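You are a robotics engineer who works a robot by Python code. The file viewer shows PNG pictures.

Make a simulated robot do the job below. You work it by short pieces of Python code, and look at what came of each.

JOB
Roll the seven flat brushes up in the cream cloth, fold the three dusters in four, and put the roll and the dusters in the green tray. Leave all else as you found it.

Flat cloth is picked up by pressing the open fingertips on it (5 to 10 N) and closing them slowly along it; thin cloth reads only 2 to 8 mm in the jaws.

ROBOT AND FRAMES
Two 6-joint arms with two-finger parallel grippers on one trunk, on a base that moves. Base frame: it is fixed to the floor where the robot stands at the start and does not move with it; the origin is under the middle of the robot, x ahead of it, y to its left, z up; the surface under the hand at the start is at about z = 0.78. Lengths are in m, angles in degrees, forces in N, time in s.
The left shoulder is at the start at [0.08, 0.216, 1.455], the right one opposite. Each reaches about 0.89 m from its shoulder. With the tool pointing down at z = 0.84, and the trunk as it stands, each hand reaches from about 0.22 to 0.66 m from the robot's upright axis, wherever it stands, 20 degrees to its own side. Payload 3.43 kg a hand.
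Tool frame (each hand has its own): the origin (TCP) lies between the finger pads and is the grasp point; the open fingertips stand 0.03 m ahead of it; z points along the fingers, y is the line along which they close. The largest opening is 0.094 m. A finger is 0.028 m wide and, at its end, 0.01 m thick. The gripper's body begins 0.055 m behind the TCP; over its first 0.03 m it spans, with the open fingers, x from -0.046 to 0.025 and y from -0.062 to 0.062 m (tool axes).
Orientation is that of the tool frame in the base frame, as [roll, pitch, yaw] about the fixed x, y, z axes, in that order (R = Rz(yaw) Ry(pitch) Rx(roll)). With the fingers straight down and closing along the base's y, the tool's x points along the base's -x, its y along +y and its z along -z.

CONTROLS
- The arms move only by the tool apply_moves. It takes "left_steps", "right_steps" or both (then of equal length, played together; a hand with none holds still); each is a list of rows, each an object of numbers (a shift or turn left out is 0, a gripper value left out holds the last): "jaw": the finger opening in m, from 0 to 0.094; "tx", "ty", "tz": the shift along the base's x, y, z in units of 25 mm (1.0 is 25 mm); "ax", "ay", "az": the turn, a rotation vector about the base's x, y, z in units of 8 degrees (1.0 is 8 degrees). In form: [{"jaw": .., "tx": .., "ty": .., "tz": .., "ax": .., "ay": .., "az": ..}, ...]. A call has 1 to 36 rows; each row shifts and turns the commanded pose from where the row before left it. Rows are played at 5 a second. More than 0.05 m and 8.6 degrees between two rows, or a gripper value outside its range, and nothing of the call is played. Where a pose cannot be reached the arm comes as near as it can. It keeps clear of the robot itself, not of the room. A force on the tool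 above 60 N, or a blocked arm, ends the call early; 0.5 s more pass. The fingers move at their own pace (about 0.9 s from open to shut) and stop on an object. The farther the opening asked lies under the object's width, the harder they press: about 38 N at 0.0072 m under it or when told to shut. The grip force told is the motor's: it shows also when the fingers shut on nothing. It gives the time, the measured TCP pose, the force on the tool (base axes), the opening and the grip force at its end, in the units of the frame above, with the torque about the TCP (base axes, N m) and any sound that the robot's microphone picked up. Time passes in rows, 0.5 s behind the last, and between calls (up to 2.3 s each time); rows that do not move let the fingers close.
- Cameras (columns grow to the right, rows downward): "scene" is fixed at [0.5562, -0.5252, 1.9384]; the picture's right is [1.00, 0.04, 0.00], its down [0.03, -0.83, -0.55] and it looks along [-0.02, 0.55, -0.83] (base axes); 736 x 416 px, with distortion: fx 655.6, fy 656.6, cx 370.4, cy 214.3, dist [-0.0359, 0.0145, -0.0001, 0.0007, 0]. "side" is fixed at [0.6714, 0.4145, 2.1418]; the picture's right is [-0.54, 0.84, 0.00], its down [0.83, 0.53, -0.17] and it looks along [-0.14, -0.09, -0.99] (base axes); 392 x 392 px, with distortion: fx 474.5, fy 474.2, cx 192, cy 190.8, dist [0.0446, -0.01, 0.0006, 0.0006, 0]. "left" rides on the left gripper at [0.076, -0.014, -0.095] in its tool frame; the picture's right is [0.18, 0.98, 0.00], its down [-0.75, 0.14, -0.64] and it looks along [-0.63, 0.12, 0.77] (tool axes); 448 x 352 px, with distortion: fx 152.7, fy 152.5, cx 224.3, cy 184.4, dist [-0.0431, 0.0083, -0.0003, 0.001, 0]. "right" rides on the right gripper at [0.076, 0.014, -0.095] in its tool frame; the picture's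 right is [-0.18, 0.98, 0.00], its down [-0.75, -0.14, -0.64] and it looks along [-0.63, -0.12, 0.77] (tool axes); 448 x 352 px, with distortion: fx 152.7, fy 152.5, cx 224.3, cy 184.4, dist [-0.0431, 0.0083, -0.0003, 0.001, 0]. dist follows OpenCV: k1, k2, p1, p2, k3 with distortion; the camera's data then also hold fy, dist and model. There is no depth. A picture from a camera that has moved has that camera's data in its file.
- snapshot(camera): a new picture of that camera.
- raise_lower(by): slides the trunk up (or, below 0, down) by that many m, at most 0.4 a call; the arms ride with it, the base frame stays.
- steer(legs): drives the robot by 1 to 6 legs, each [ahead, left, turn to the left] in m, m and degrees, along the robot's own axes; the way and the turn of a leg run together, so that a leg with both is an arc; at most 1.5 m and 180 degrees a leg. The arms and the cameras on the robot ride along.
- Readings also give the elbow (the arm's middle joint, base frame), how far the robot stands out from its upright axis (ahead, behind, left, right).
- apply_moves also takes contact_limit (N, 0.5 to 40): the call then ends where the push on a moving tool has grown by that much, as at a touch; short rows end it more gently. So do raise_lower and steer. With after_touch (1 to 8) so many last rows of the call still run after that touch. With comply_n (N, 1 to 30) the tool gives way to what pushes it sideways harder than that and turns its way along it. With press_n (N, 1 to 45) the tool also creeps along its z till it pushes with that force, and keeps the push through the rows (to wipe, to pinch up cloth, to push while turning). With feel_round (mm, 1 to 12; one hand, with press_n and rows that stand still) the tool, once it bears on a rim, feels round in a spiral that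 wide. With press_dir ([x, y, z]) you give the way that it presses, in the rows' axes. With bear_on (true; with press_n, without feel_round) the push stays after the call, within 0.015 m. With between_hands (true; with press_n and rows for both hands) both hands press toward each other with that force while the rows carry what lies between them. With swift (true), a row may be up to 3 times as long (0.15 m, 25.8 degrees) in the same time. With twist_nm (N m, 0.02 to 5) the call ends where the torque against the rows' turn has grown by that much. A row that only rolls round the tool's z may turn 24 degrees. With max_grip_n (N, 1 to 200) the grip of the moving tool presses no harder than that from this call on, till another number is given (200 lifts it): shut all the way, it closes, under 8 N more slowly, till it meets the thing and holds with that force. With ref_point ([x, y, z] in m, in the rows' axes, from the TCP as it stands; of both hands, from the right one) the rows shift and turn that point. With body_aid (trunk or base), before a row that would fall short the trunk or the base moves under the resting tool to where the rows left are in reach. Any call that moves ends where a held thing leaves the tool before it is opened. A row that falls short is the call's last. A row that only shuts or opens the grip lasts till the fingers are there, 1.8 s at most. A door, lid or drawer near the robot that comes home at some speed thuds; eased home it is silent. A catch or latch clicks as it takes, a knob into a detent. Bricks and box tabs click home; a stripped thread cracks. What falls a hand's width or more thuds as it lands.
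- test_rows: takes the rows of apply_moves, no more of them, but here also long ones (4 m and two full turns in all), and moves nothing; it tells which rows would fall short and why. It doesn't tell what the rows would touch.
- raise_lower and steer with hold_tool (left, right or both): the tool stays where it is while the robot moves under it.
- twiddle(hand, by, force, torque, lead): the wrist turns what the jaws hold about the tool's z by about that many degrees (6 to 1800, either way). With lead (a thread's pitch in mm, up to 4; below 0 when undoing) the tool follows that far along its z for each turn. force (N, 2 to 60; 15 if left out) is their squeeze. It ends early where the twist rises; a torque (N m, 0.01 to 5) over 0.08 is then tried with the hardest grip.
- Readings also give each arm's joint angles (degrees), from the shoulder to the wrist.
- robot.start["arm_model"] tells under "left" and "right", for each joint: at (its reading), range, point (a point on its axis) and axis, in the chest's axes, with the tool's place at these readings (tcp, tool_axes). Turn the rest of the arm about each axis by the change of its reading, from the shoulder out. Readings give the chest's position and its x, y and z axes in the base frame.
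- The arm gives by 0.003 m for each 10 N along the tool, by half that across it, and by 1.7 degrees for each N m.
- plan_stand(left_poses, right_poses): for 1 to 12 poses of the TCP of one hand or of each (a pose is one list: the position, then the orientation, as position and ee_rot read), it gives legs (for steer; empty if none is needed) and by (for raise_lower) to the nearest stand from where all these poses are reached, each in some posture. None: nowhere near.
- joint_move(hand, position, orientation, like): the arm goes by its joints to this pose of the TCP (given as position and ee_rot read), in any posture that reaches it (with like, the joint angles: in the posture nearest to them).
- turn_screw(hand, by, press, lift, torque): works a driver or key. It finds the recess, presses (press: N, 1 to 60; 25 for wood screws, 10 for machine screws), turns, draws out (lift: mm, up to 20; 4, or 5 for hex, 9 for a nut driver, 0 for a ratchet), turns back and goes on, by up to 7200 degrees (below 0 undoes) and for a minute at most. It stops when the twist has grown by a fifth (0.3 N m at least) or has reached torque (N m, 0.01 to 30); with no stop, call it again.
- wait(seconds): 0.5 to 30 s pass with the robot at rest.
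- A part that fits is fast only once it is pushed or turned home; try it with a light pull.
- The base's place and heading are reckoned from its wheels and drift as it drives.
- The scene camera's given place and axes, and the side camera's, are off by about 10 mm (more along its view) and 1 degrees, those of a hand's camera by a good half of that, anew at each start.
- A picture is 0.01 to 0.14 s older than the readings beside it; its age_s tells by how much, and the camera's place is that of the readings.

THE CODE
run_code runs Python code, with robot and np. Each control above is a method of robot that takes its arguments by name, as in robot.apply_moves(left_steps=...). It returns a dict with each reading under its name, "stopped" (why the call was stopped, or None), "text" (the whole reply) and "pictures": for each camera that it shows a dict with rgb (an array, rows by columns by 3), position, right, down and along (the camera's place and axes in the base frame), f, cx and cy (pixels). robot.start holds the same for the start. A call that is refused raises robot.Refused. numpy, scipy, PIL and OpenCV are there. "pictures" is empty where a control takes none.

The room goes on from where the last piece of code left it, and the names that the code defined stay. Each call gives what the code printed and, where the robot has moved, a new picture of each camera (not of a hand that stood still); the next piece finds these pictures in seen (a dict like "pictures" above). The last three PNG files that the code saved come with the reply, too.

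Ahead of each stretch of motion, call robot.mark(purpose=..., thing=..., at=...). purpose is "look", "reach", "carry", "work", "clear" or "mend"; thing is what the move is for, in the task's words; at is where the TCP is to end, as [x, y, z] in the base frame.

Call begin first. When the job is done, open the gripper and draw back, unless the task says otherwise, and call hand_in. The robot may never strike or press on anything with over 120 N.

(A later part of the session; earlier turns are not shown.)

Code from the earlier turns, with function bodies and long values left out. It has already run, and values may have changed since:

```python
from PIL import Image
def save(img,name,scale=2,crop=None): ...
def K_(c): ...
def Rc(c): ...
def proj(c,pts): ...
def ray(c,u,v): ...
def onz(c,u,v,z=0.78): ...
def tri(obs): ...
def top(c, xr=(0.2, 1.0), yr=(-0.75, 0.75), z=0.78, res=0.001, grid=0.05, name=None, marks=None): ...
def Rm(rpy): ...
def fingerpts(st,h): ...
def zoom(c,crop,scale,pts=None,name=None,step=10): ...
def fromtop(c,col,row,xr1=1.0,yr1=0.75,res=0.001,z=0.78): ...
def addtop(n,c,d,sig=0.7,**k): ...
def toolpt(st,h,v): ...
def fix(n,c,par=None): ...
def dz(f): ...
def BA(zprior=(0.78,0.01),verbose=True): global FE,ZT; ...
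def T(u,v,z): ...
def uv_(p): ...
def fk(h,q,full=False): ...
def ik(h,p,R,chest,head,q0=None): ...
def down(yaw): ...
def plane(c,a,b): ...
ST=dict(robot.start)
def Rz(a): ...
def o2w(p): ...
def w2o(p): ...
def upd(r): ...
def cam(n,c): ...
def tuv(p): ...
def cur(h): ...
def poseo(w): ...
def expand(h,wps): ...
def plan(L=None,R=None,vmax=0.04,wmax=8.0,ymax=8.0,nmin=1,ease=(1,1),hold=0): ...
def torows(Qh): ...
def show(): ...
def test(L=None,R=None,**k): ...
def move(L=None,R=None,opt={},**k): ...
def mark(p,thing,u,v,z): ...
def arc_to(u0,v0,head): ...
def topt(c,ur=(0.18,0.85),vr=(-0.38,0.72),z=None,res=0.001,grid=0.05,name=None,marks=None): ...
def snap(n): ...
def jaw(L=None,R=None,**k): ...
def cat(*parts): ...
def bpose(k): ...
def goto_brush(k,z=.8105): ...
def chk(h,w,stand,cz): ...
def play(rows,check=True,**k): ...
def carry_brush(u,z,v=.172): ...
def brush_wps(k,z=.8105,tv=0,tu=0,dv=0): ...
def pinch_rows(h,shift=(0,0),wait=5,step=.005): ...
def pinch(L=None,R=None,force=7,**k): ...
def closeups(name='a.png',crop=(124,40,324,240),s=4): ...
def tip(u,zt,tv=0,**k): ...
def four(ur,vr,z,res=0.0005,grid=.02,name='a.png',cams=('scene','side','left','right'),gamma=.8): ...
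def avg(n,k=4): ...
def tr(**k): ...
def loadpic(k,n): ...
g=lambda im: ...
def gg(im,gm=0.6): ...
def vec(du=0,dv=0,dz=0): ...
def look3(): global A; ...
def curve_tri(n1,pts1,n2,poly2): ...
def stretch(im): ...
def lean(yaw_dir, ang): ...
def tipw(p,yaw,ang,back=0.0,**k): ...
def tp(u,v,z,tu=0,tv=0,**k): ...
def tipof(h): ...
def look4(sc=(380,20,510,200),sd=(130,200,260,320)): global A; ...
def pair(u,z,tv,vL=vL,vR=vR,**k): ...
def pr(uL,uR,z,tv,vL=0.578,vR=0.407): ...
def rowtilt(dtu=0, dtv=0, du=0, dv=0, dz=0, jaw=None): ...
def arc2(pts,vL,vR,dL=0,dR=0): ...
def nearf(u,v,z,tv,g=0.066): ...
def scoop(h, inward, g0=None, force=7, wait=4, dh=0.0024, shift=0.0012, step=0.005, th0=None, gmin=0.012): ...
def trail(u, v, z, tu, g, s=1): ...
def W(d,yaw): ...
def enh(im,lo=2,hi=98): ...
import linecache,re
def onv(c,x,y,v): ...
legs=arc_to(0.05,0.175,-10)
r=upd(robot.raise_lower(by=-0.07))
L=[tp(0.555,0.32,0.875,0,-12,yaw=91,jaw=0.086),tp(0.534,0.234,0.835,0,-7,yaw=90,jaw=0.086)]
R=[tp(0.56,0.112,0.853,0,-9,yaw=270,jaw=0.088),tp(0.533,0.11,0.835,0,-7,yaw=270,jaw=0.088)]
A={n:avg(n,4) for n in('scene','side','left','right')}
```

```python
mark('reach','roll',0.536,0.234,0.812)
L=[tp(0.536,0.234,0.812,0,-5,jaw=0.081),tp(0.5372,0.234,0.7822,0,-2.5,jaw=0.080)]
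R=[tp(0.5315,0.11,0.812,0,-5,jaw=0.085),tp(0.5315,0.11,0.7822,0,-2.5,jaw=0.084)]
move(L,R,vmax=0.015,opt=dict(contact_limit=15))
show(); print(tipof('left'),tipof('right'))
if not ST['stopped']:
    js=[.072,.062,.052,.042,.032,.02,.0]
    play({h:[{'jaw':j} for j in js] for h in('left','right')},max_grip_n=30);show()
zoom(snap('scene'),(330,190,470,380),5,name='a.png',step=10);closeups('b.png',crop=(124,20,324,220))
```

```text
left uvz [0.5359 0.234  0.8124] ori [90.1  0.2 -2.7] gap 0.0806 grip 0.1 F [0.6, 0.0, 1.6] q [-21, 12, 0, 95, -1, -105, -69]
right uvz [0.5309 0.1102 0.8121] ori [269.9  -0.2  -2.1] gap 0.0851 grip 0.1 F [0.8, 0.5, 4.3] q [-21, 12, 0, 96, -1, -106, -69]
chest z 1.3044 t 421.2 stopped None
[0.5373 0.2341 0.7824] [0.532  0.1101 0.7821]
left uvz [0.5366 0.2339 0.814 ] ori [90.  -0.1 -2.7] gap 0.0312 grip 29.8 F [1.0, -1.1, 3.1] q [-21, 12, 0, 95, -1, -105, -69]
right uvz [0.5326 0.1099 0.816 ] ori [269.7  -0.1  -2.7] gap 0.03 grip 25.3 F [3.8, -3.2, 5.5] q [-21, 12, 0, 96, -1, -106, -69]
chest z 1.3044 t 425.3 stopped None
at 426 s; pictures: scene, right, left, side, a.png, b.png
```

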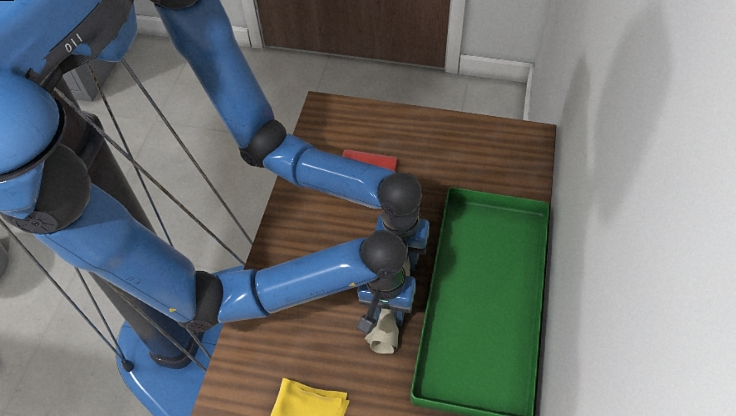

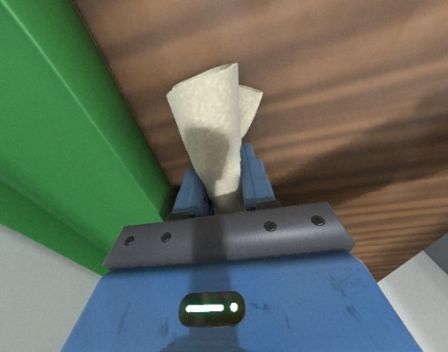

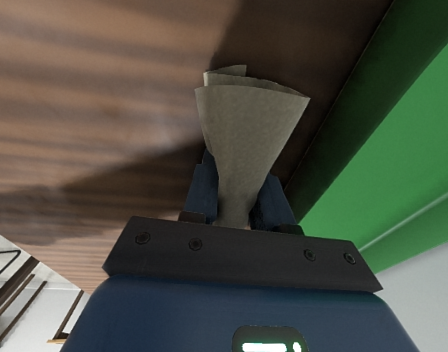

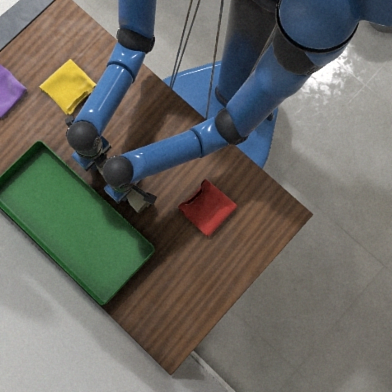

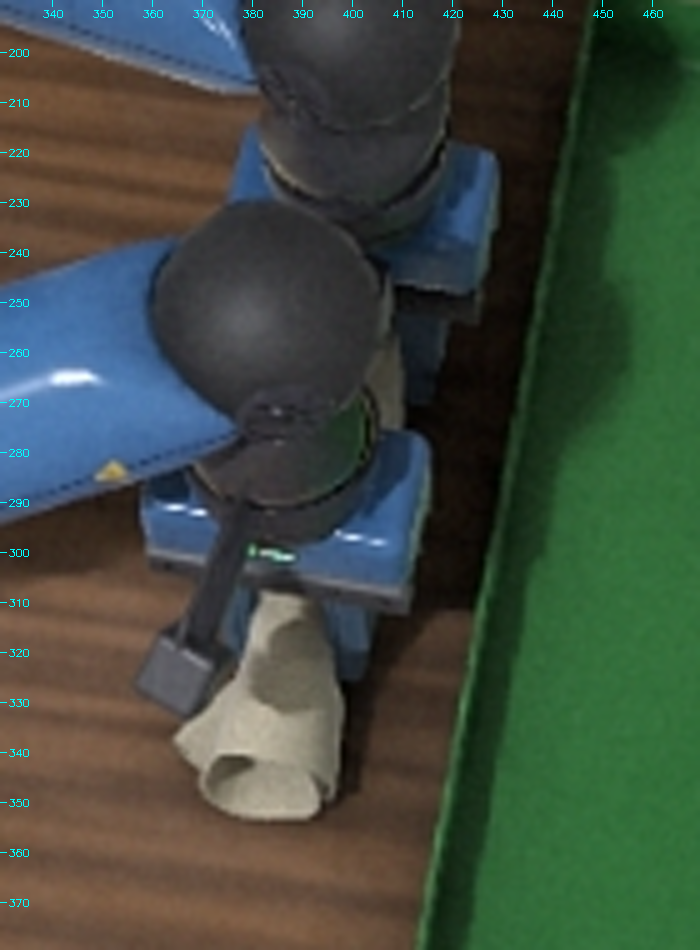

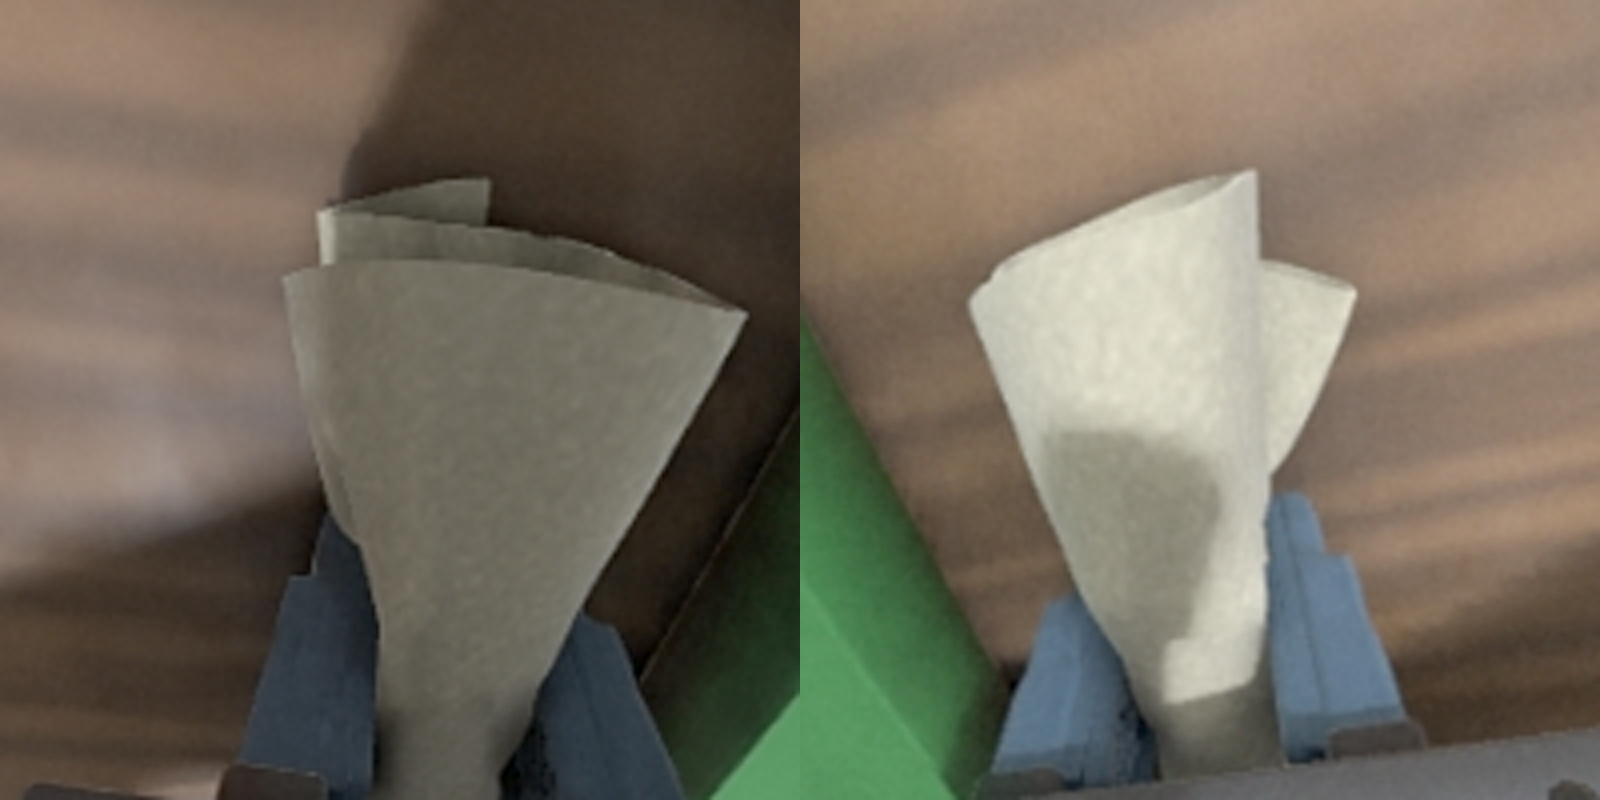

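```python
mark('carry','roll',0.54,0.234,0.885)
L=[tp(0.538,0.234,0.80,0,-3),tp(0.539,0.234,0.83,0,-6),tp(0.544,0.234,0.858,0,-10)]
R=[tp(0.535,0.11,0.802,0,-3),tp(0.538,0.11,0.832,0,-6),tp(0.544,0.11,0.860,0,-10)]
move(L,R,vmax=0.010)
show(); print(tipof('left'),tipof('right'))
zoom(avg('scene'),(330,180,470,380),5,name='a.png',step=10);closeups('b.png',crop=(124,20,324,220))
Image.fromarray(gg(zoom(avg('side'),(55,115,185,235),7),0.8)).save('c.png')
```

```text
left uvz [0.5385 0.2342 0.8856] ori [90.1  0.  -9.6] gap 0.0308 grip 28.0 F [2.2, -0.3, -0.9] q [-22, 12, 0, 108, -4, -112, -69]
right uvz [0.5367 0.1097 0.8858] ori [270.4   0.1  -9.4] gap 0.0293 grip 27.6 F [0.0, 0.2, -0.8] q [-22, 12, 0, 109, -4, -112, -70]
chest z 1.3044 t 428.2 stopped None
[0.5435 0.2342 0.856 ] [0.5416 0.1098 0.8562]
at 428 s; pictures: scene, right, left, side, a.png, b.png, c.png
```

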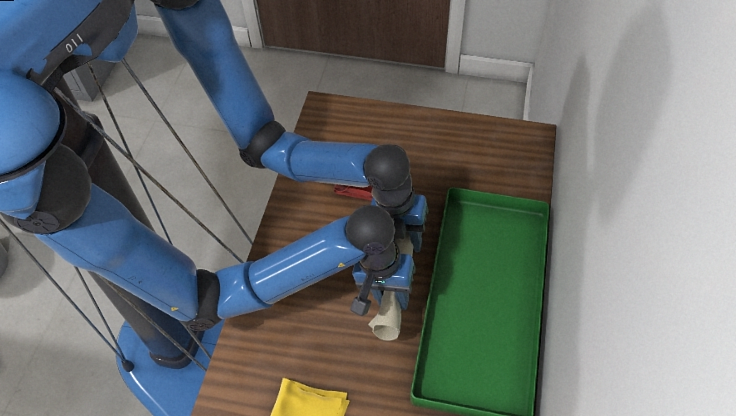

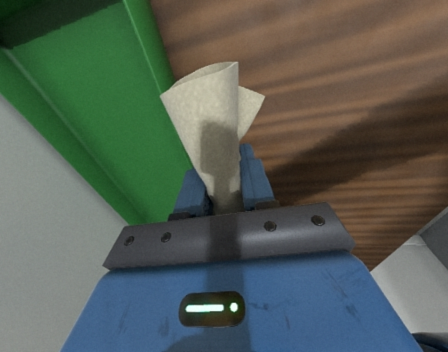

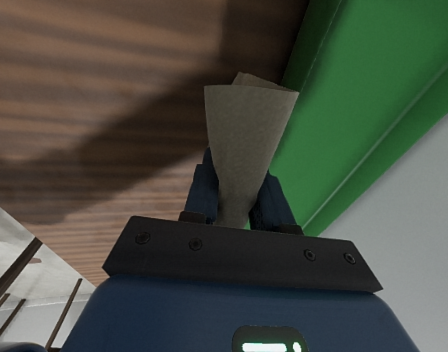

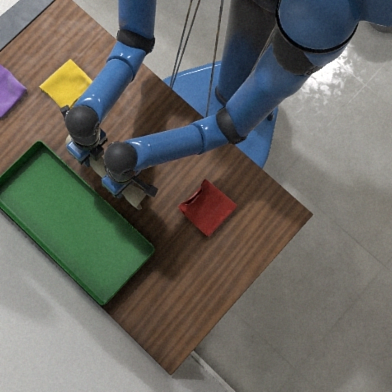

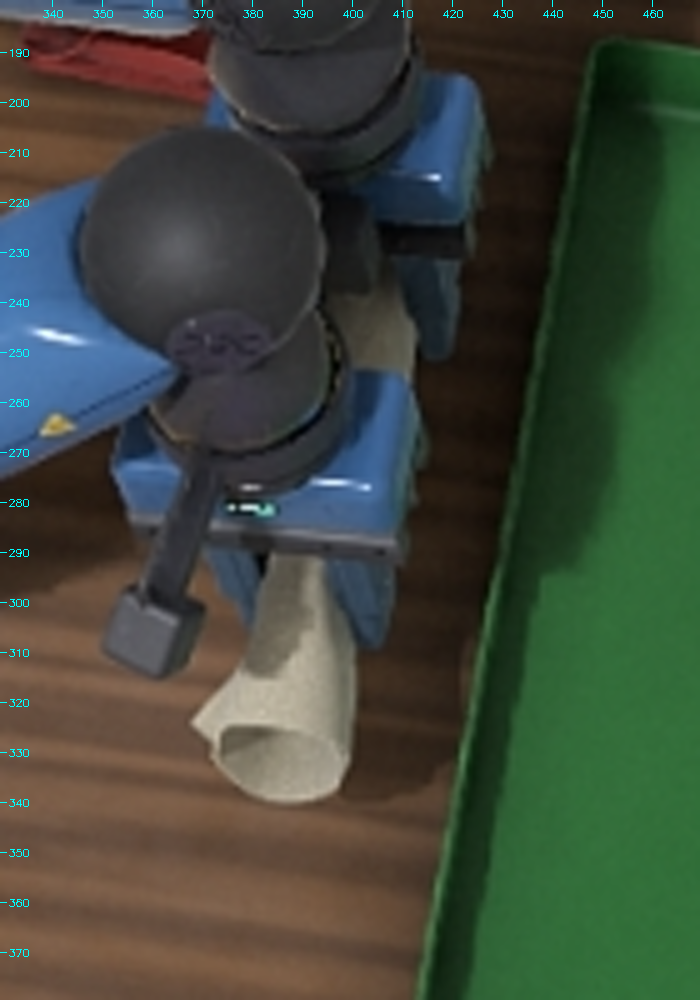

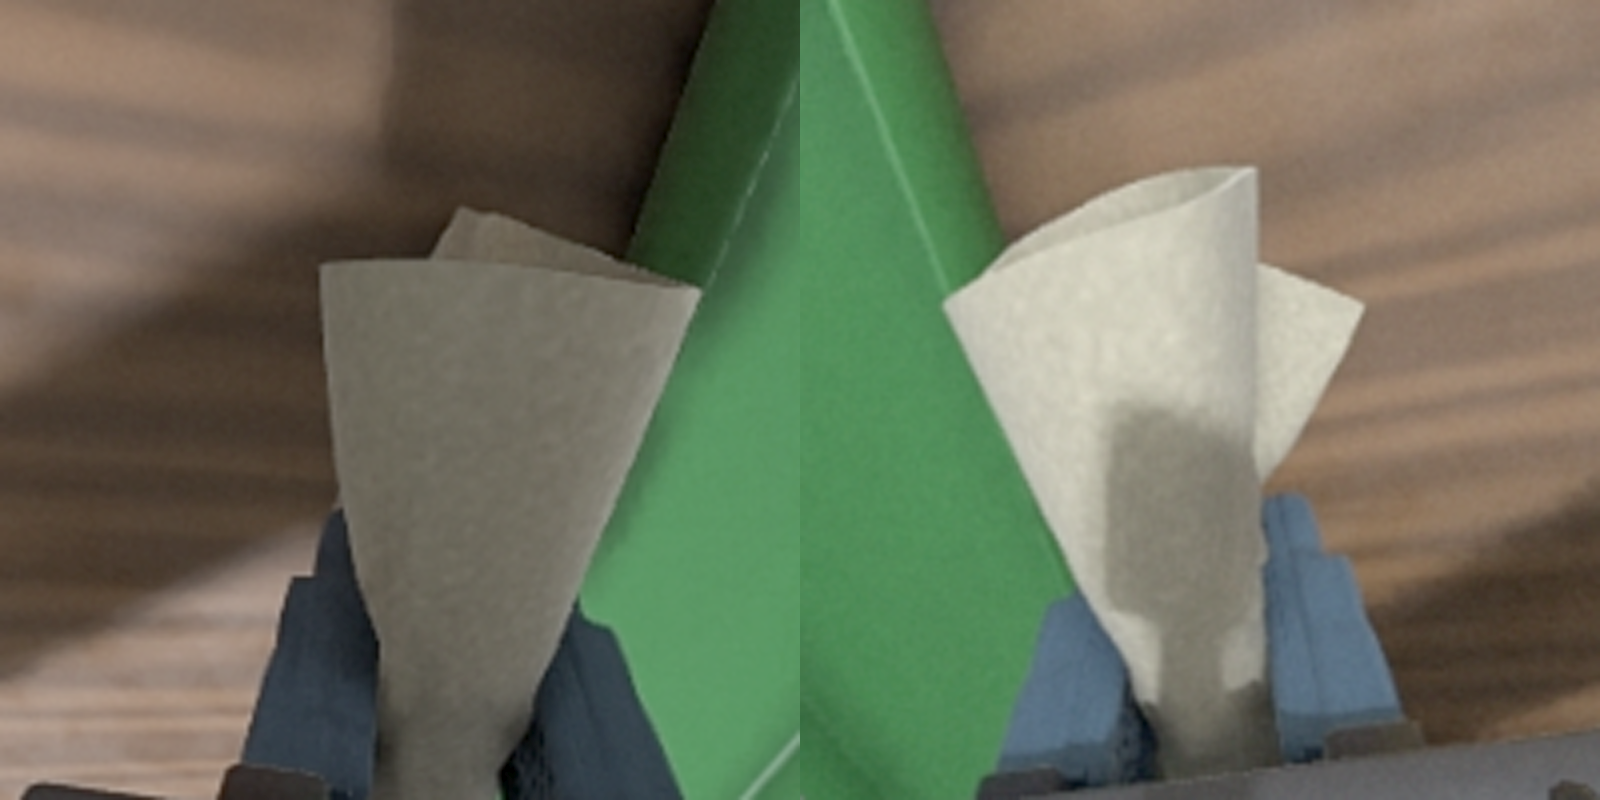

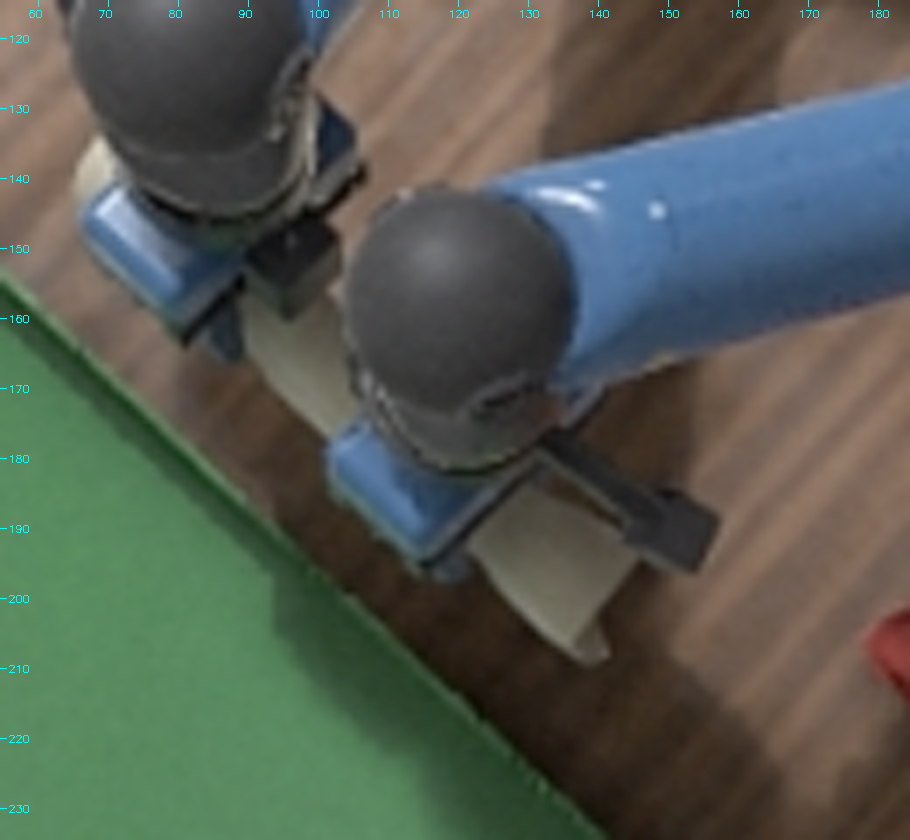

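```python
mark('carry','roll',0.757,0.24,0.82)
pts=[(0.572,0.843,-10),(0.605,0.836,-10),(0.65,0.830,-10),(0.695,0.808,-11),(0.735,0.799,-12),(0.756,0.797,-12)]
L=[tp(u,0.234+0.008*min(1,(u-0.54)/0.15),z,0,tv) for u,z,tv in pts]
R=[tp(u,0.11+0.008*min(1,(u-0.54)/0.15),z,0,tv) for u,z,tv in pts]
move(L,R,vmax=0.016)
show(); print(tipof('left'),tipof('right'))
zoom(avg('scene'),(410,180,560,416),4,name='a.png',step=10);closeups('b.png',crop=(124,20,324,220))
A={n:avg(n,4) for n in('left','right')}
Image.fromarray(np.vstack([np.hstack([topt(A[n],ur=(0.68,0.85),vr=(0.0,0.34),res=0.0004,z=z,grid=0.02) for n in ('left','right')]) for z in(0.79,0.821)])).save('c.png')
```

```text
left uvz [0.7494 0.2422 0.826 ] ori [ 90.1   0.  -11.9] gap 0.03 grip 24.7 F [-0.3, 1.7, -0.2] q [-14, 44, 0, 45, -3, -77, -75]
right uvz [0.7499 0.118  0.8262] ori [270.5  -0.1 -11.9] gap 0.0289 grip 27.3 F [-0.2, -3.3, -0.4] q [-16, 46, 0, 42, -3, -76, -74]
chest z 1.3044 t 432.0 stopped None
[0.7556 0.2422 0.7966] [0.7561 0.1179 0.7968]
at 433 s; pictures: scene, right, left, side, a.png, b.png, c.png
```

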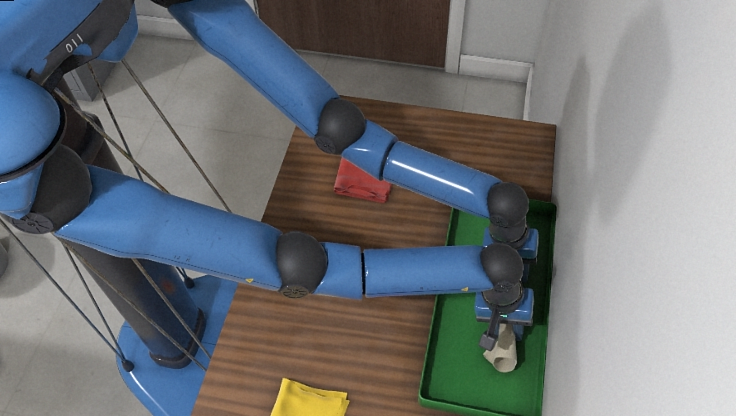

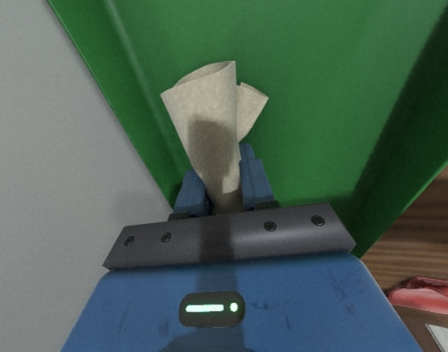

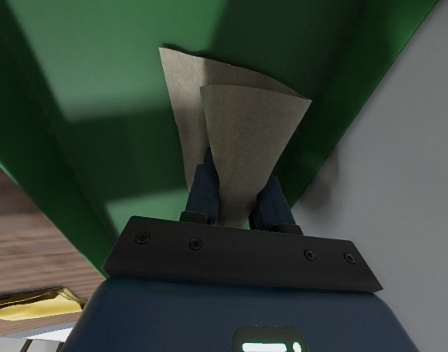

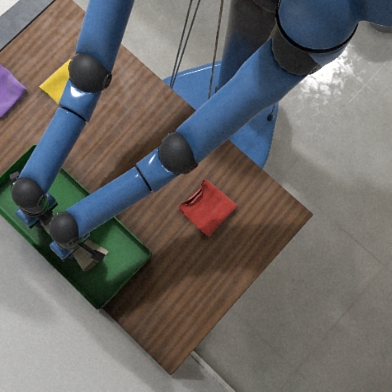

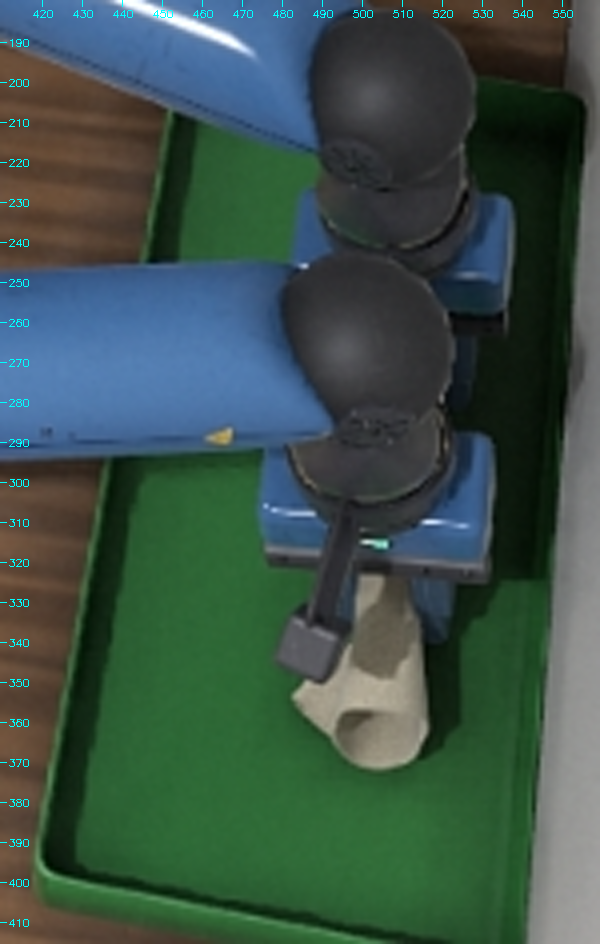

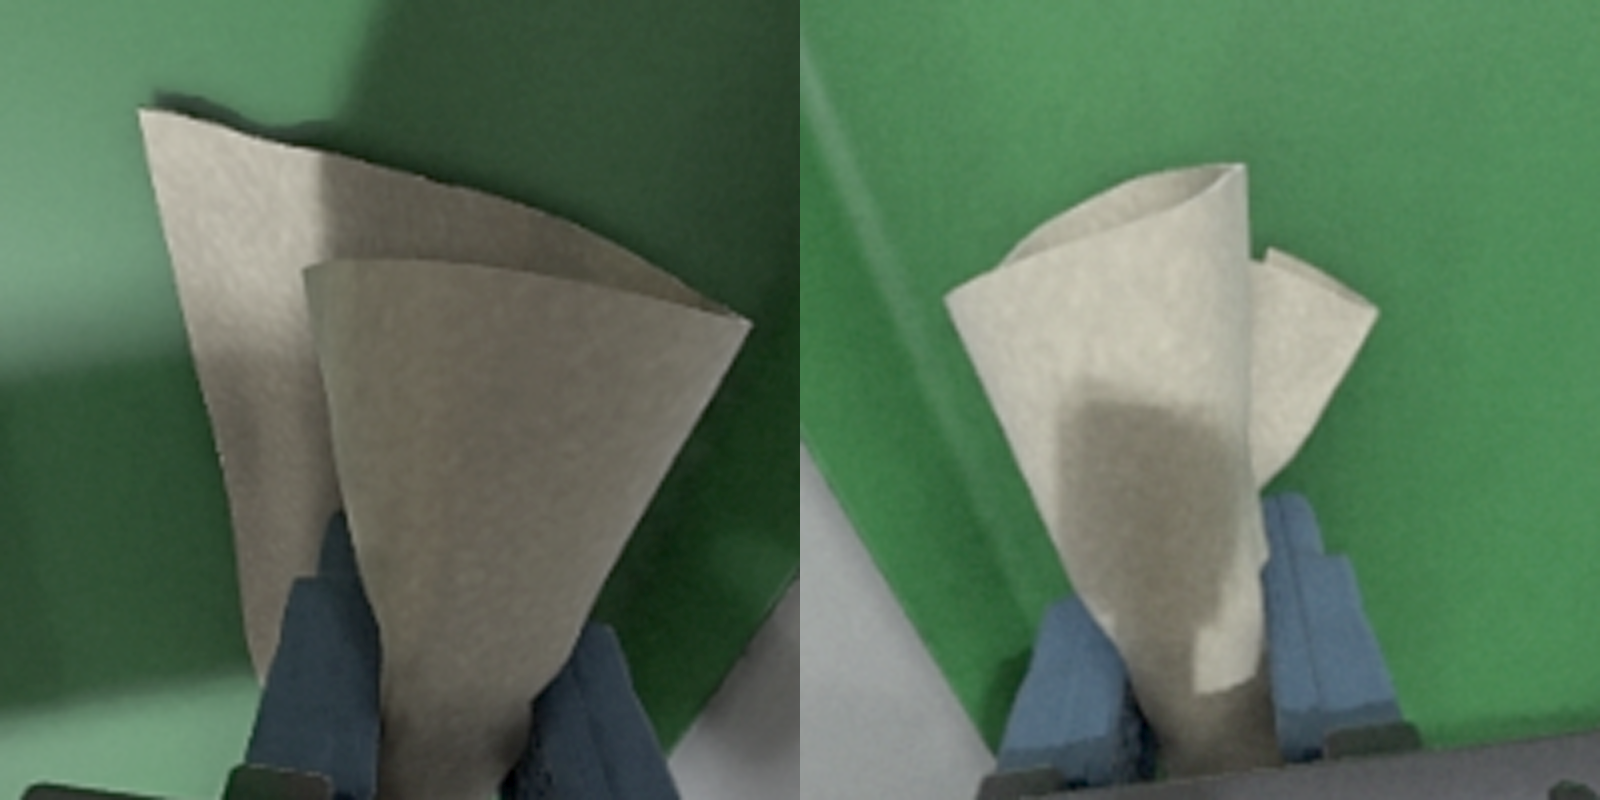

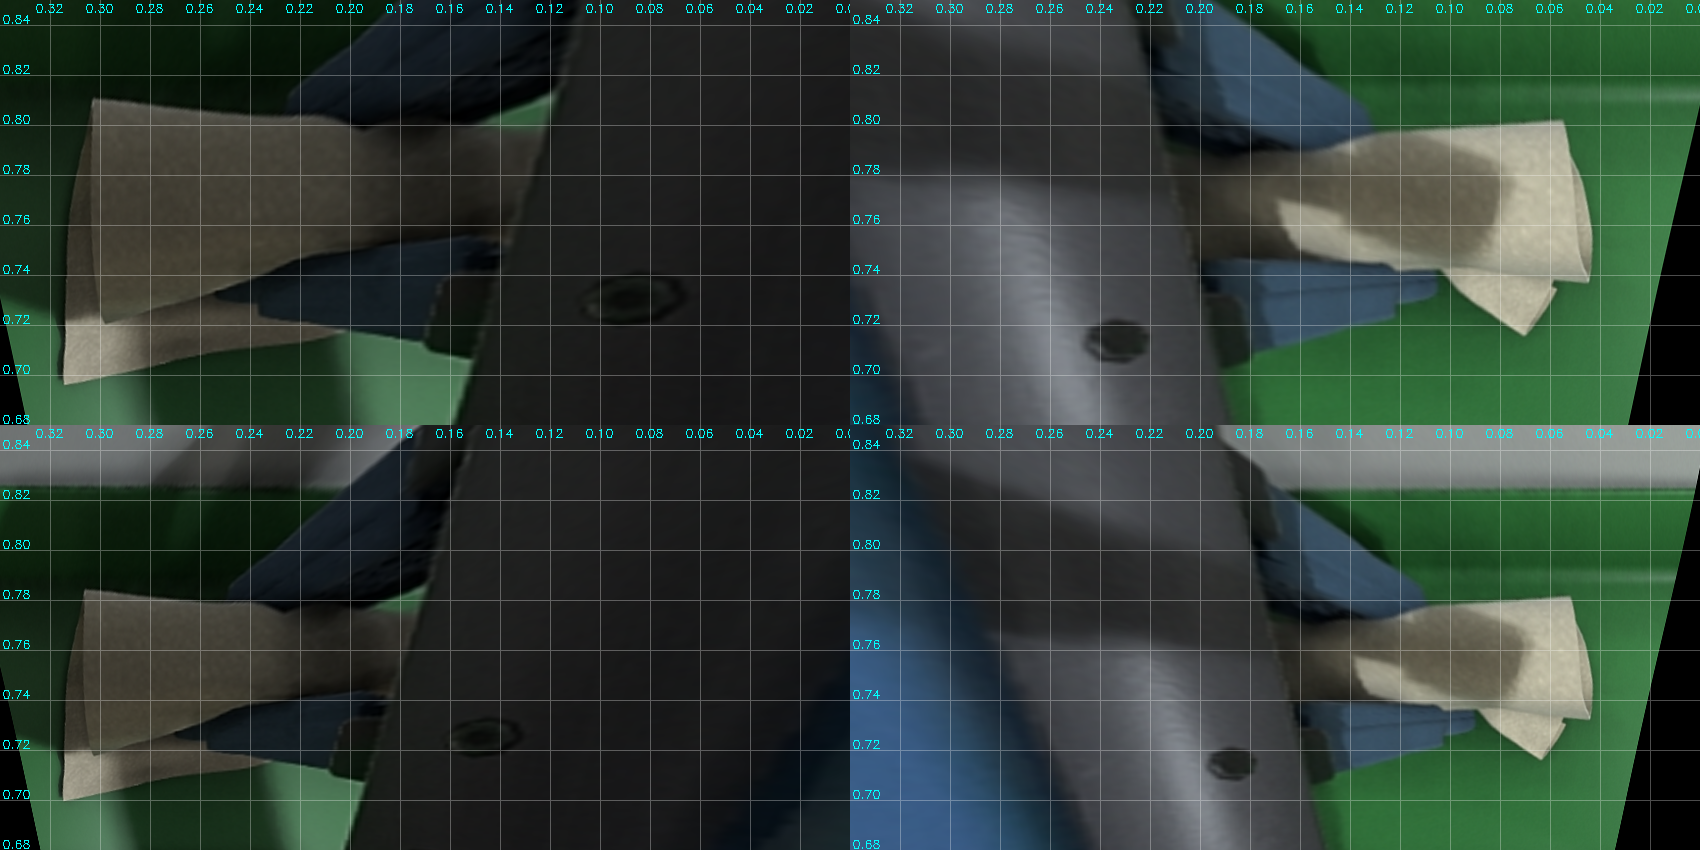

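```python
A={n:avg(n,6) for n in('scene','side','left','right')}
Image.fromarray(np.vstack([np.hstack([topt(A[n],ur=(0.56,0.88),vr=(-0.12,0.46),res=0.0007,z=0.821,grid=0.05) for n in p]) for p in(('scene','side'),('left','right'))])).save('a.png')
Image.fromarray(gg(zoom(A['side'],(0,130,170,320),5),0.7)).save('b.png')
print(ST['text'])
```

```text
clock: 432.0
left_position: [0.7777, 0.1019, 0.826]
left_ee_rot: [168.1, 0.0, 79.8]
left_contact_force: [-0.3, 1.7, -0.2]
left_moment: [-0.02, -0.19, -0.24]
left_finger_gap: 0.03
left_gripper_force: 24.7
left_joint angles: [-14.2, 44.2, 0.0, 44.6, -3.0, -77.2, -75.3]
left_elbow: [0.447, 0.241, 1.071]
right_position: [0.756, -0.0204, 0.8262]
right_ee_rot: [-168.1, -0.2, -99.8]
right_contact_force: [-0.2, -3.3, -0.4]
right_moment: [-0.21, 0.23, 0.18]
right_finger_gap: 0.0289
right_gripper_force: 27.3
right_joint angles: [-15.6, 45.6, 0.0, 42.1, -3.4, -76.2, -74.4]
right_elbow: [0.4, -0.042, 1.077]
left joints allow a turn about the tool's z of: [90.0, -240.0]
right joints allow a turn about the tool's z of: [240.0, -90.0]
trunk travel left (down, up): [-0.636, 0.204]
robot x, y, heading: [0.0755, 0.1602, -10.0]
stands out: [0.74, 0.39, 0.37, 0.34]
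chest position: [0.0765, 0.1587, 1.3044]
chest axes: [[0.9838, -0.179, -0.0005], [0.179, 0.9838, 0.0], [0.0005, -0.0001, 1.0]]
at 433 s; pictures: a.png, b.png
```

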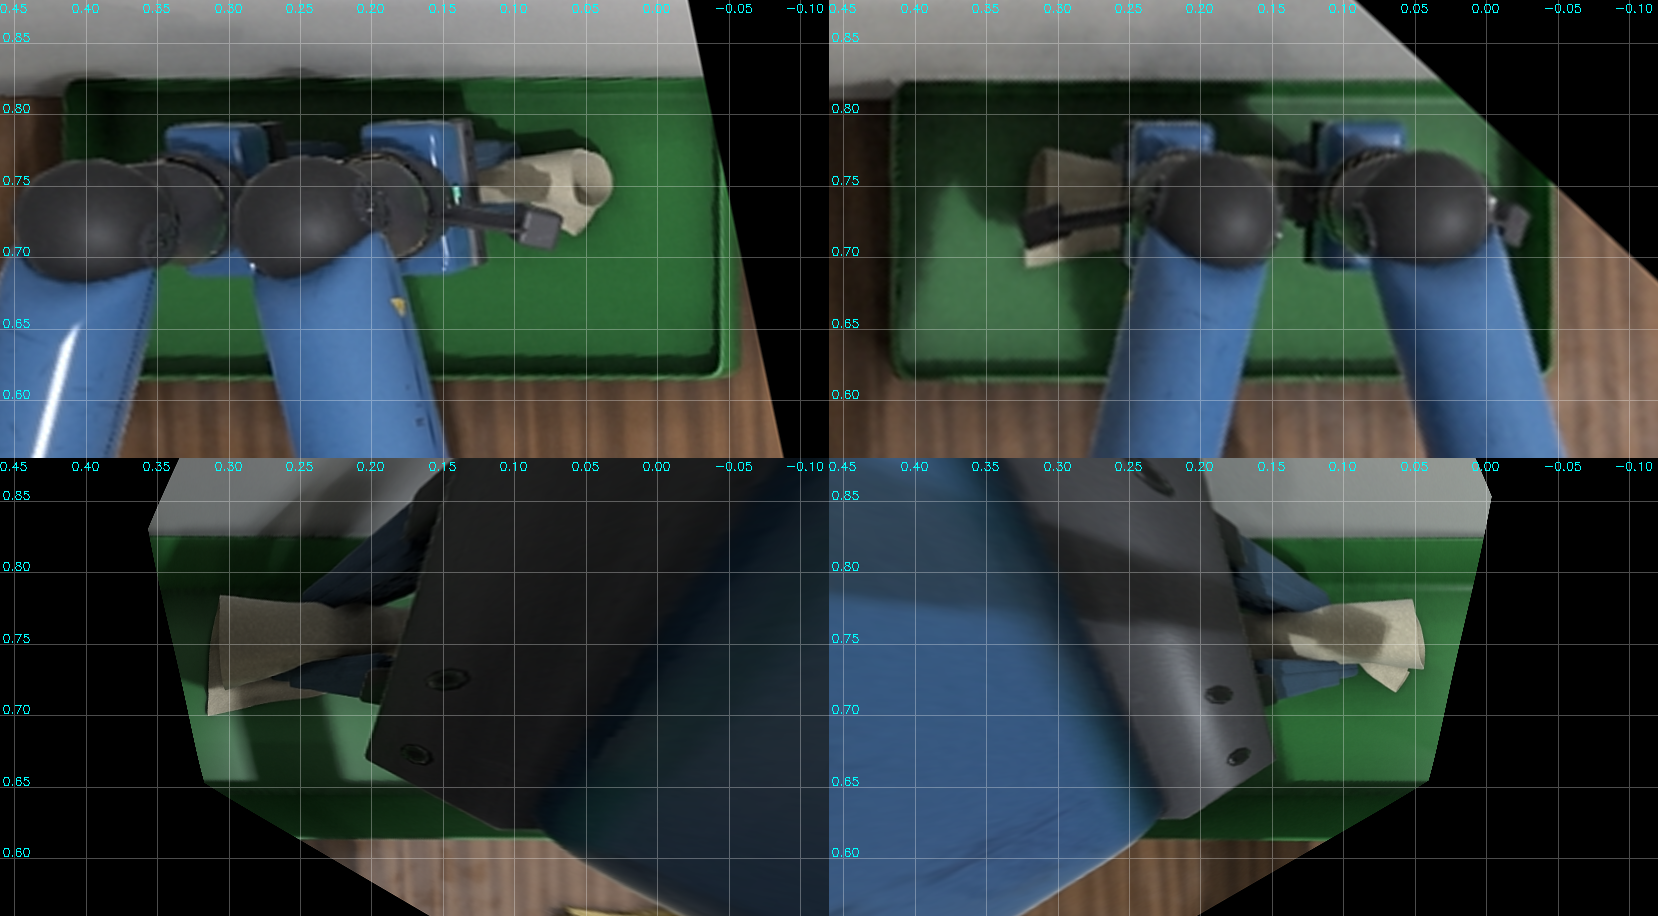

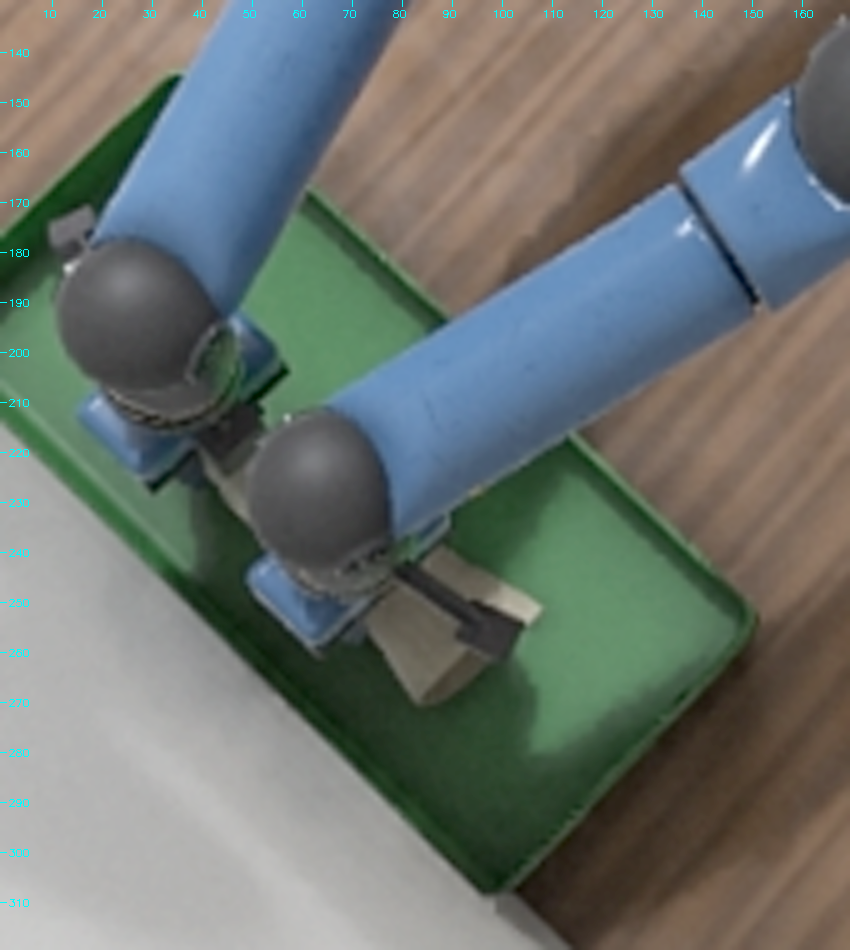

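```python
mark('carry','roll',0.772,0.24,0.819)
pts=[(0.769,0.7965,-14),(0.779,0.794,-15),(0.780,0.7895,-15)]
L=[tp(u,0.242,z,0,tv) for u,z,tv in pts]
R=[tp(u,0.1185,z,0,tv) for u,z,tv in pts]
move(L,R,vmax=0.005,opt=dict(contact_limit=7))
show(); print(tipof('left'),tipof('right'))
closeups('b.png',crop=(124,20,324,220))
```

```text
>> stopped in row 7 (left hand): the force on the tool changed by as much as was asked; the commanded pose now lies on the row's line, as far along as the tool got
left uvz [0.7725 0.2415 0.8224] ori [ 89.7   0.2 -15.6] gap 0.0289 grip 28.6 F [-1.7, 0.6, 1.1] q [-14, 48, 0, 36, -4, -69, -75]
right uvz [0.7724 0.1189 0.822 ] ori [270.1   0.  -15.1] gap 0.0285 grip 25.5 F [2.0, -2.1, 0.2] q [-15, 50, 0, 31, -4, -67, -74]
chest z 1.3044 t 435.0 stopped stopped in row 7 (left hand): the force on the tool changed by as much as was asked; the commanded pose now lies on the row's line, as far along as the tool got
[0.7805 0.2416 0.7935] [0.7802 0.1189 0.793 ]
at 435 s; pictures: scene, right, left, side, b.png
```

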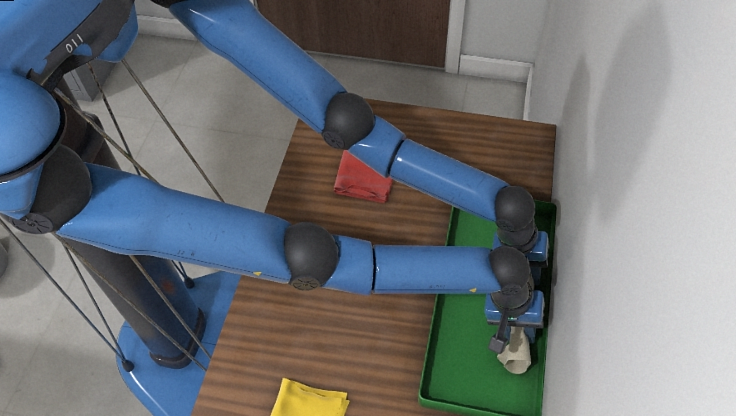

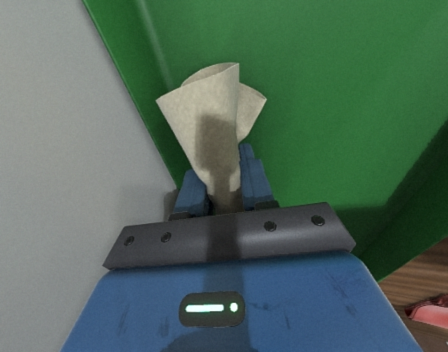

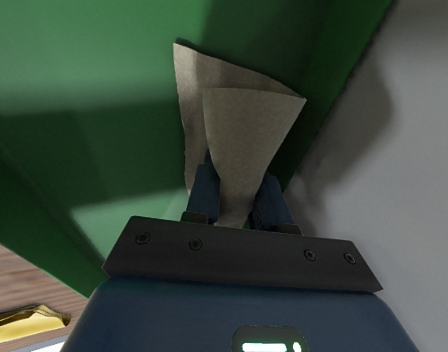

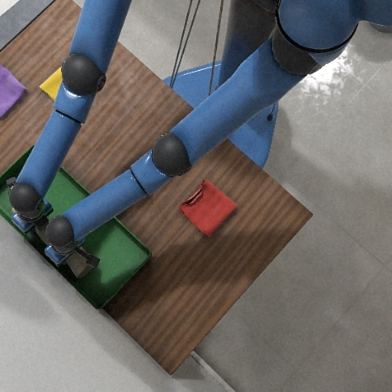

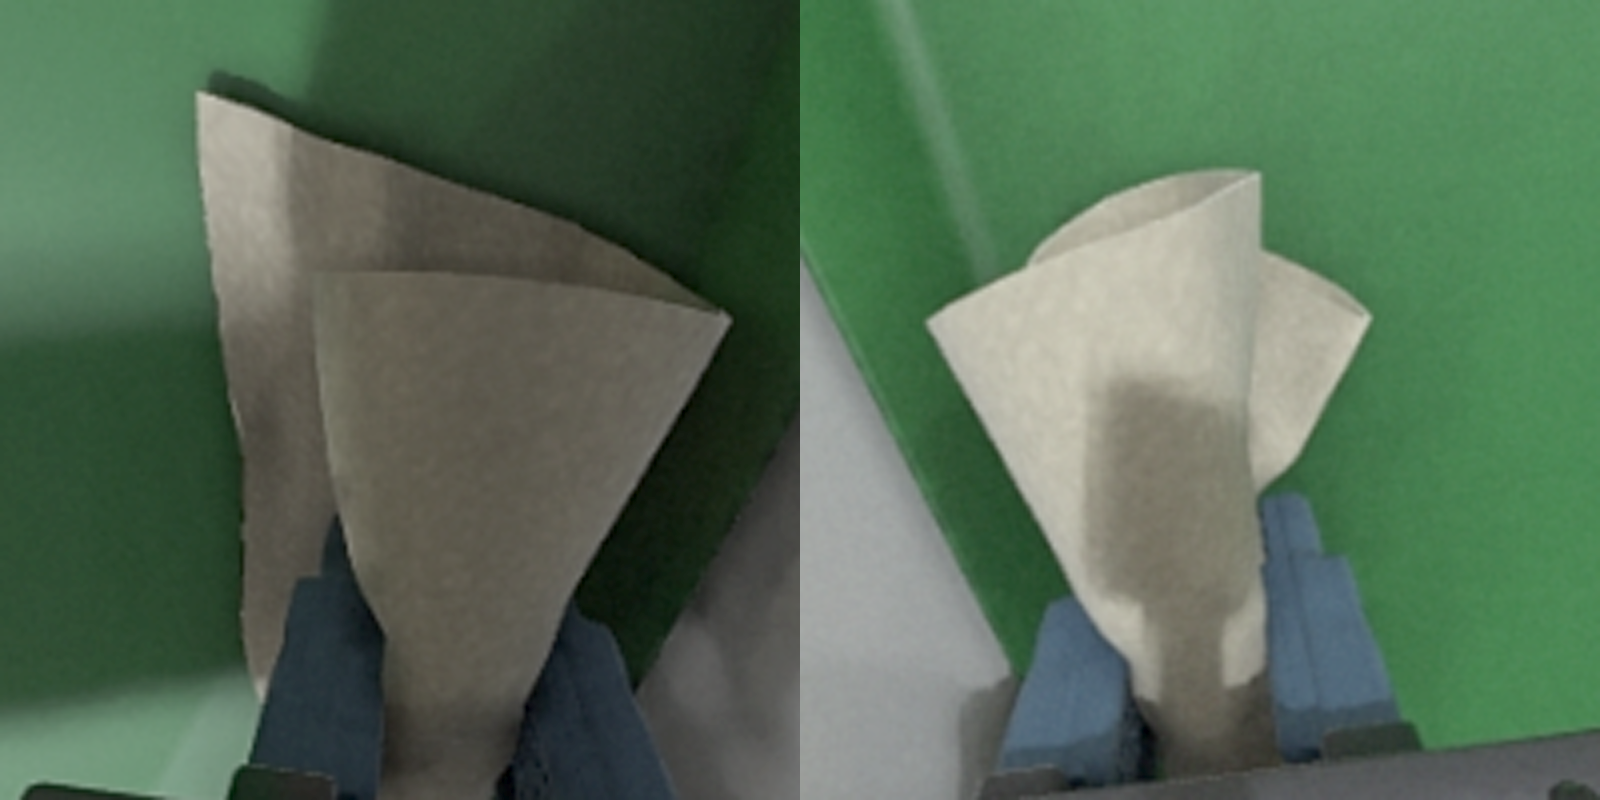

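```python
mark('clear','roll',0.74,0.24,0.90)
pts=[(0.7785,0.7945,0.038),(0.774,0.7975,0.05),(0.770,0.8015,0.06),(0.7695,0.803,0.062)]
move([tp(u,0.2416,z,0,-15,jaw=g) for u,z,g in pts],[tp(u,0.1189,z,0,-15,jaw=g) for u,z,g in pts],vmax=0.003,opt=dict(max_grip_n=200),hold=1)
show()
closeups('a.png',crop=(124,20,324,220))
pts=[(0.767,0.822,0.064),(0.757,0.85,0.064)]
move([tp(u,0.2416,z,0,-15,jaw=g) for u,z,g in pts],[tp(u,0.1189,z,0,-15,jaw=g) for u,z,g in pts],vmax=0.014)
show()
A={n:avg(n,4) for n in('left','right')}
Image.fromarray(np.hstack([topt(A[n],ur=(0.68,0.85),vr=(0.0,0.34),res=0.0004,z=0.798,grid=0.02) for n in ('left','right')])).save('b.png')
```

```text
left uvz [0.7613 0.2419 0.8313] ori [ 90.2  -0.1 -14.9] gap 0.0604 grip 0.1 F [0.3, -0.3, -0.3] q [-14, 45, 0, 44, -4, -74, -75]
right uvz [0.7615 0.1194 0.8311] ori [270.1   0.1 -15. ] gap 0.0612 grip 0.0 F [1.8, -0.3, 0.6] q [-16, 46, 0, 42, -4, -73, -74]
chest z 1.3044 t 437.1 stopped None
left uvz [0.7494 0.2415 0.8796] ori [ 90.2  -0.1 -14.9] gap 0.0635 grip 0.1 F [0.9, 0.7, -0.6] q [-14, 41, 0, 59, -4, -86, -76]
right uvz [0.7487 0.1191 0.8789] ori [270.1   0.1 -15. ] gap 0.0638 grip 0.0 F [1.3, -2.2, -1.0] q [-16, 42, 0, 58, -4, -85, -74]
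chest z 1.3044 t 438.4 stopped None
at 438 s; pictures: scene, right, left, side, a.png, b.png
```

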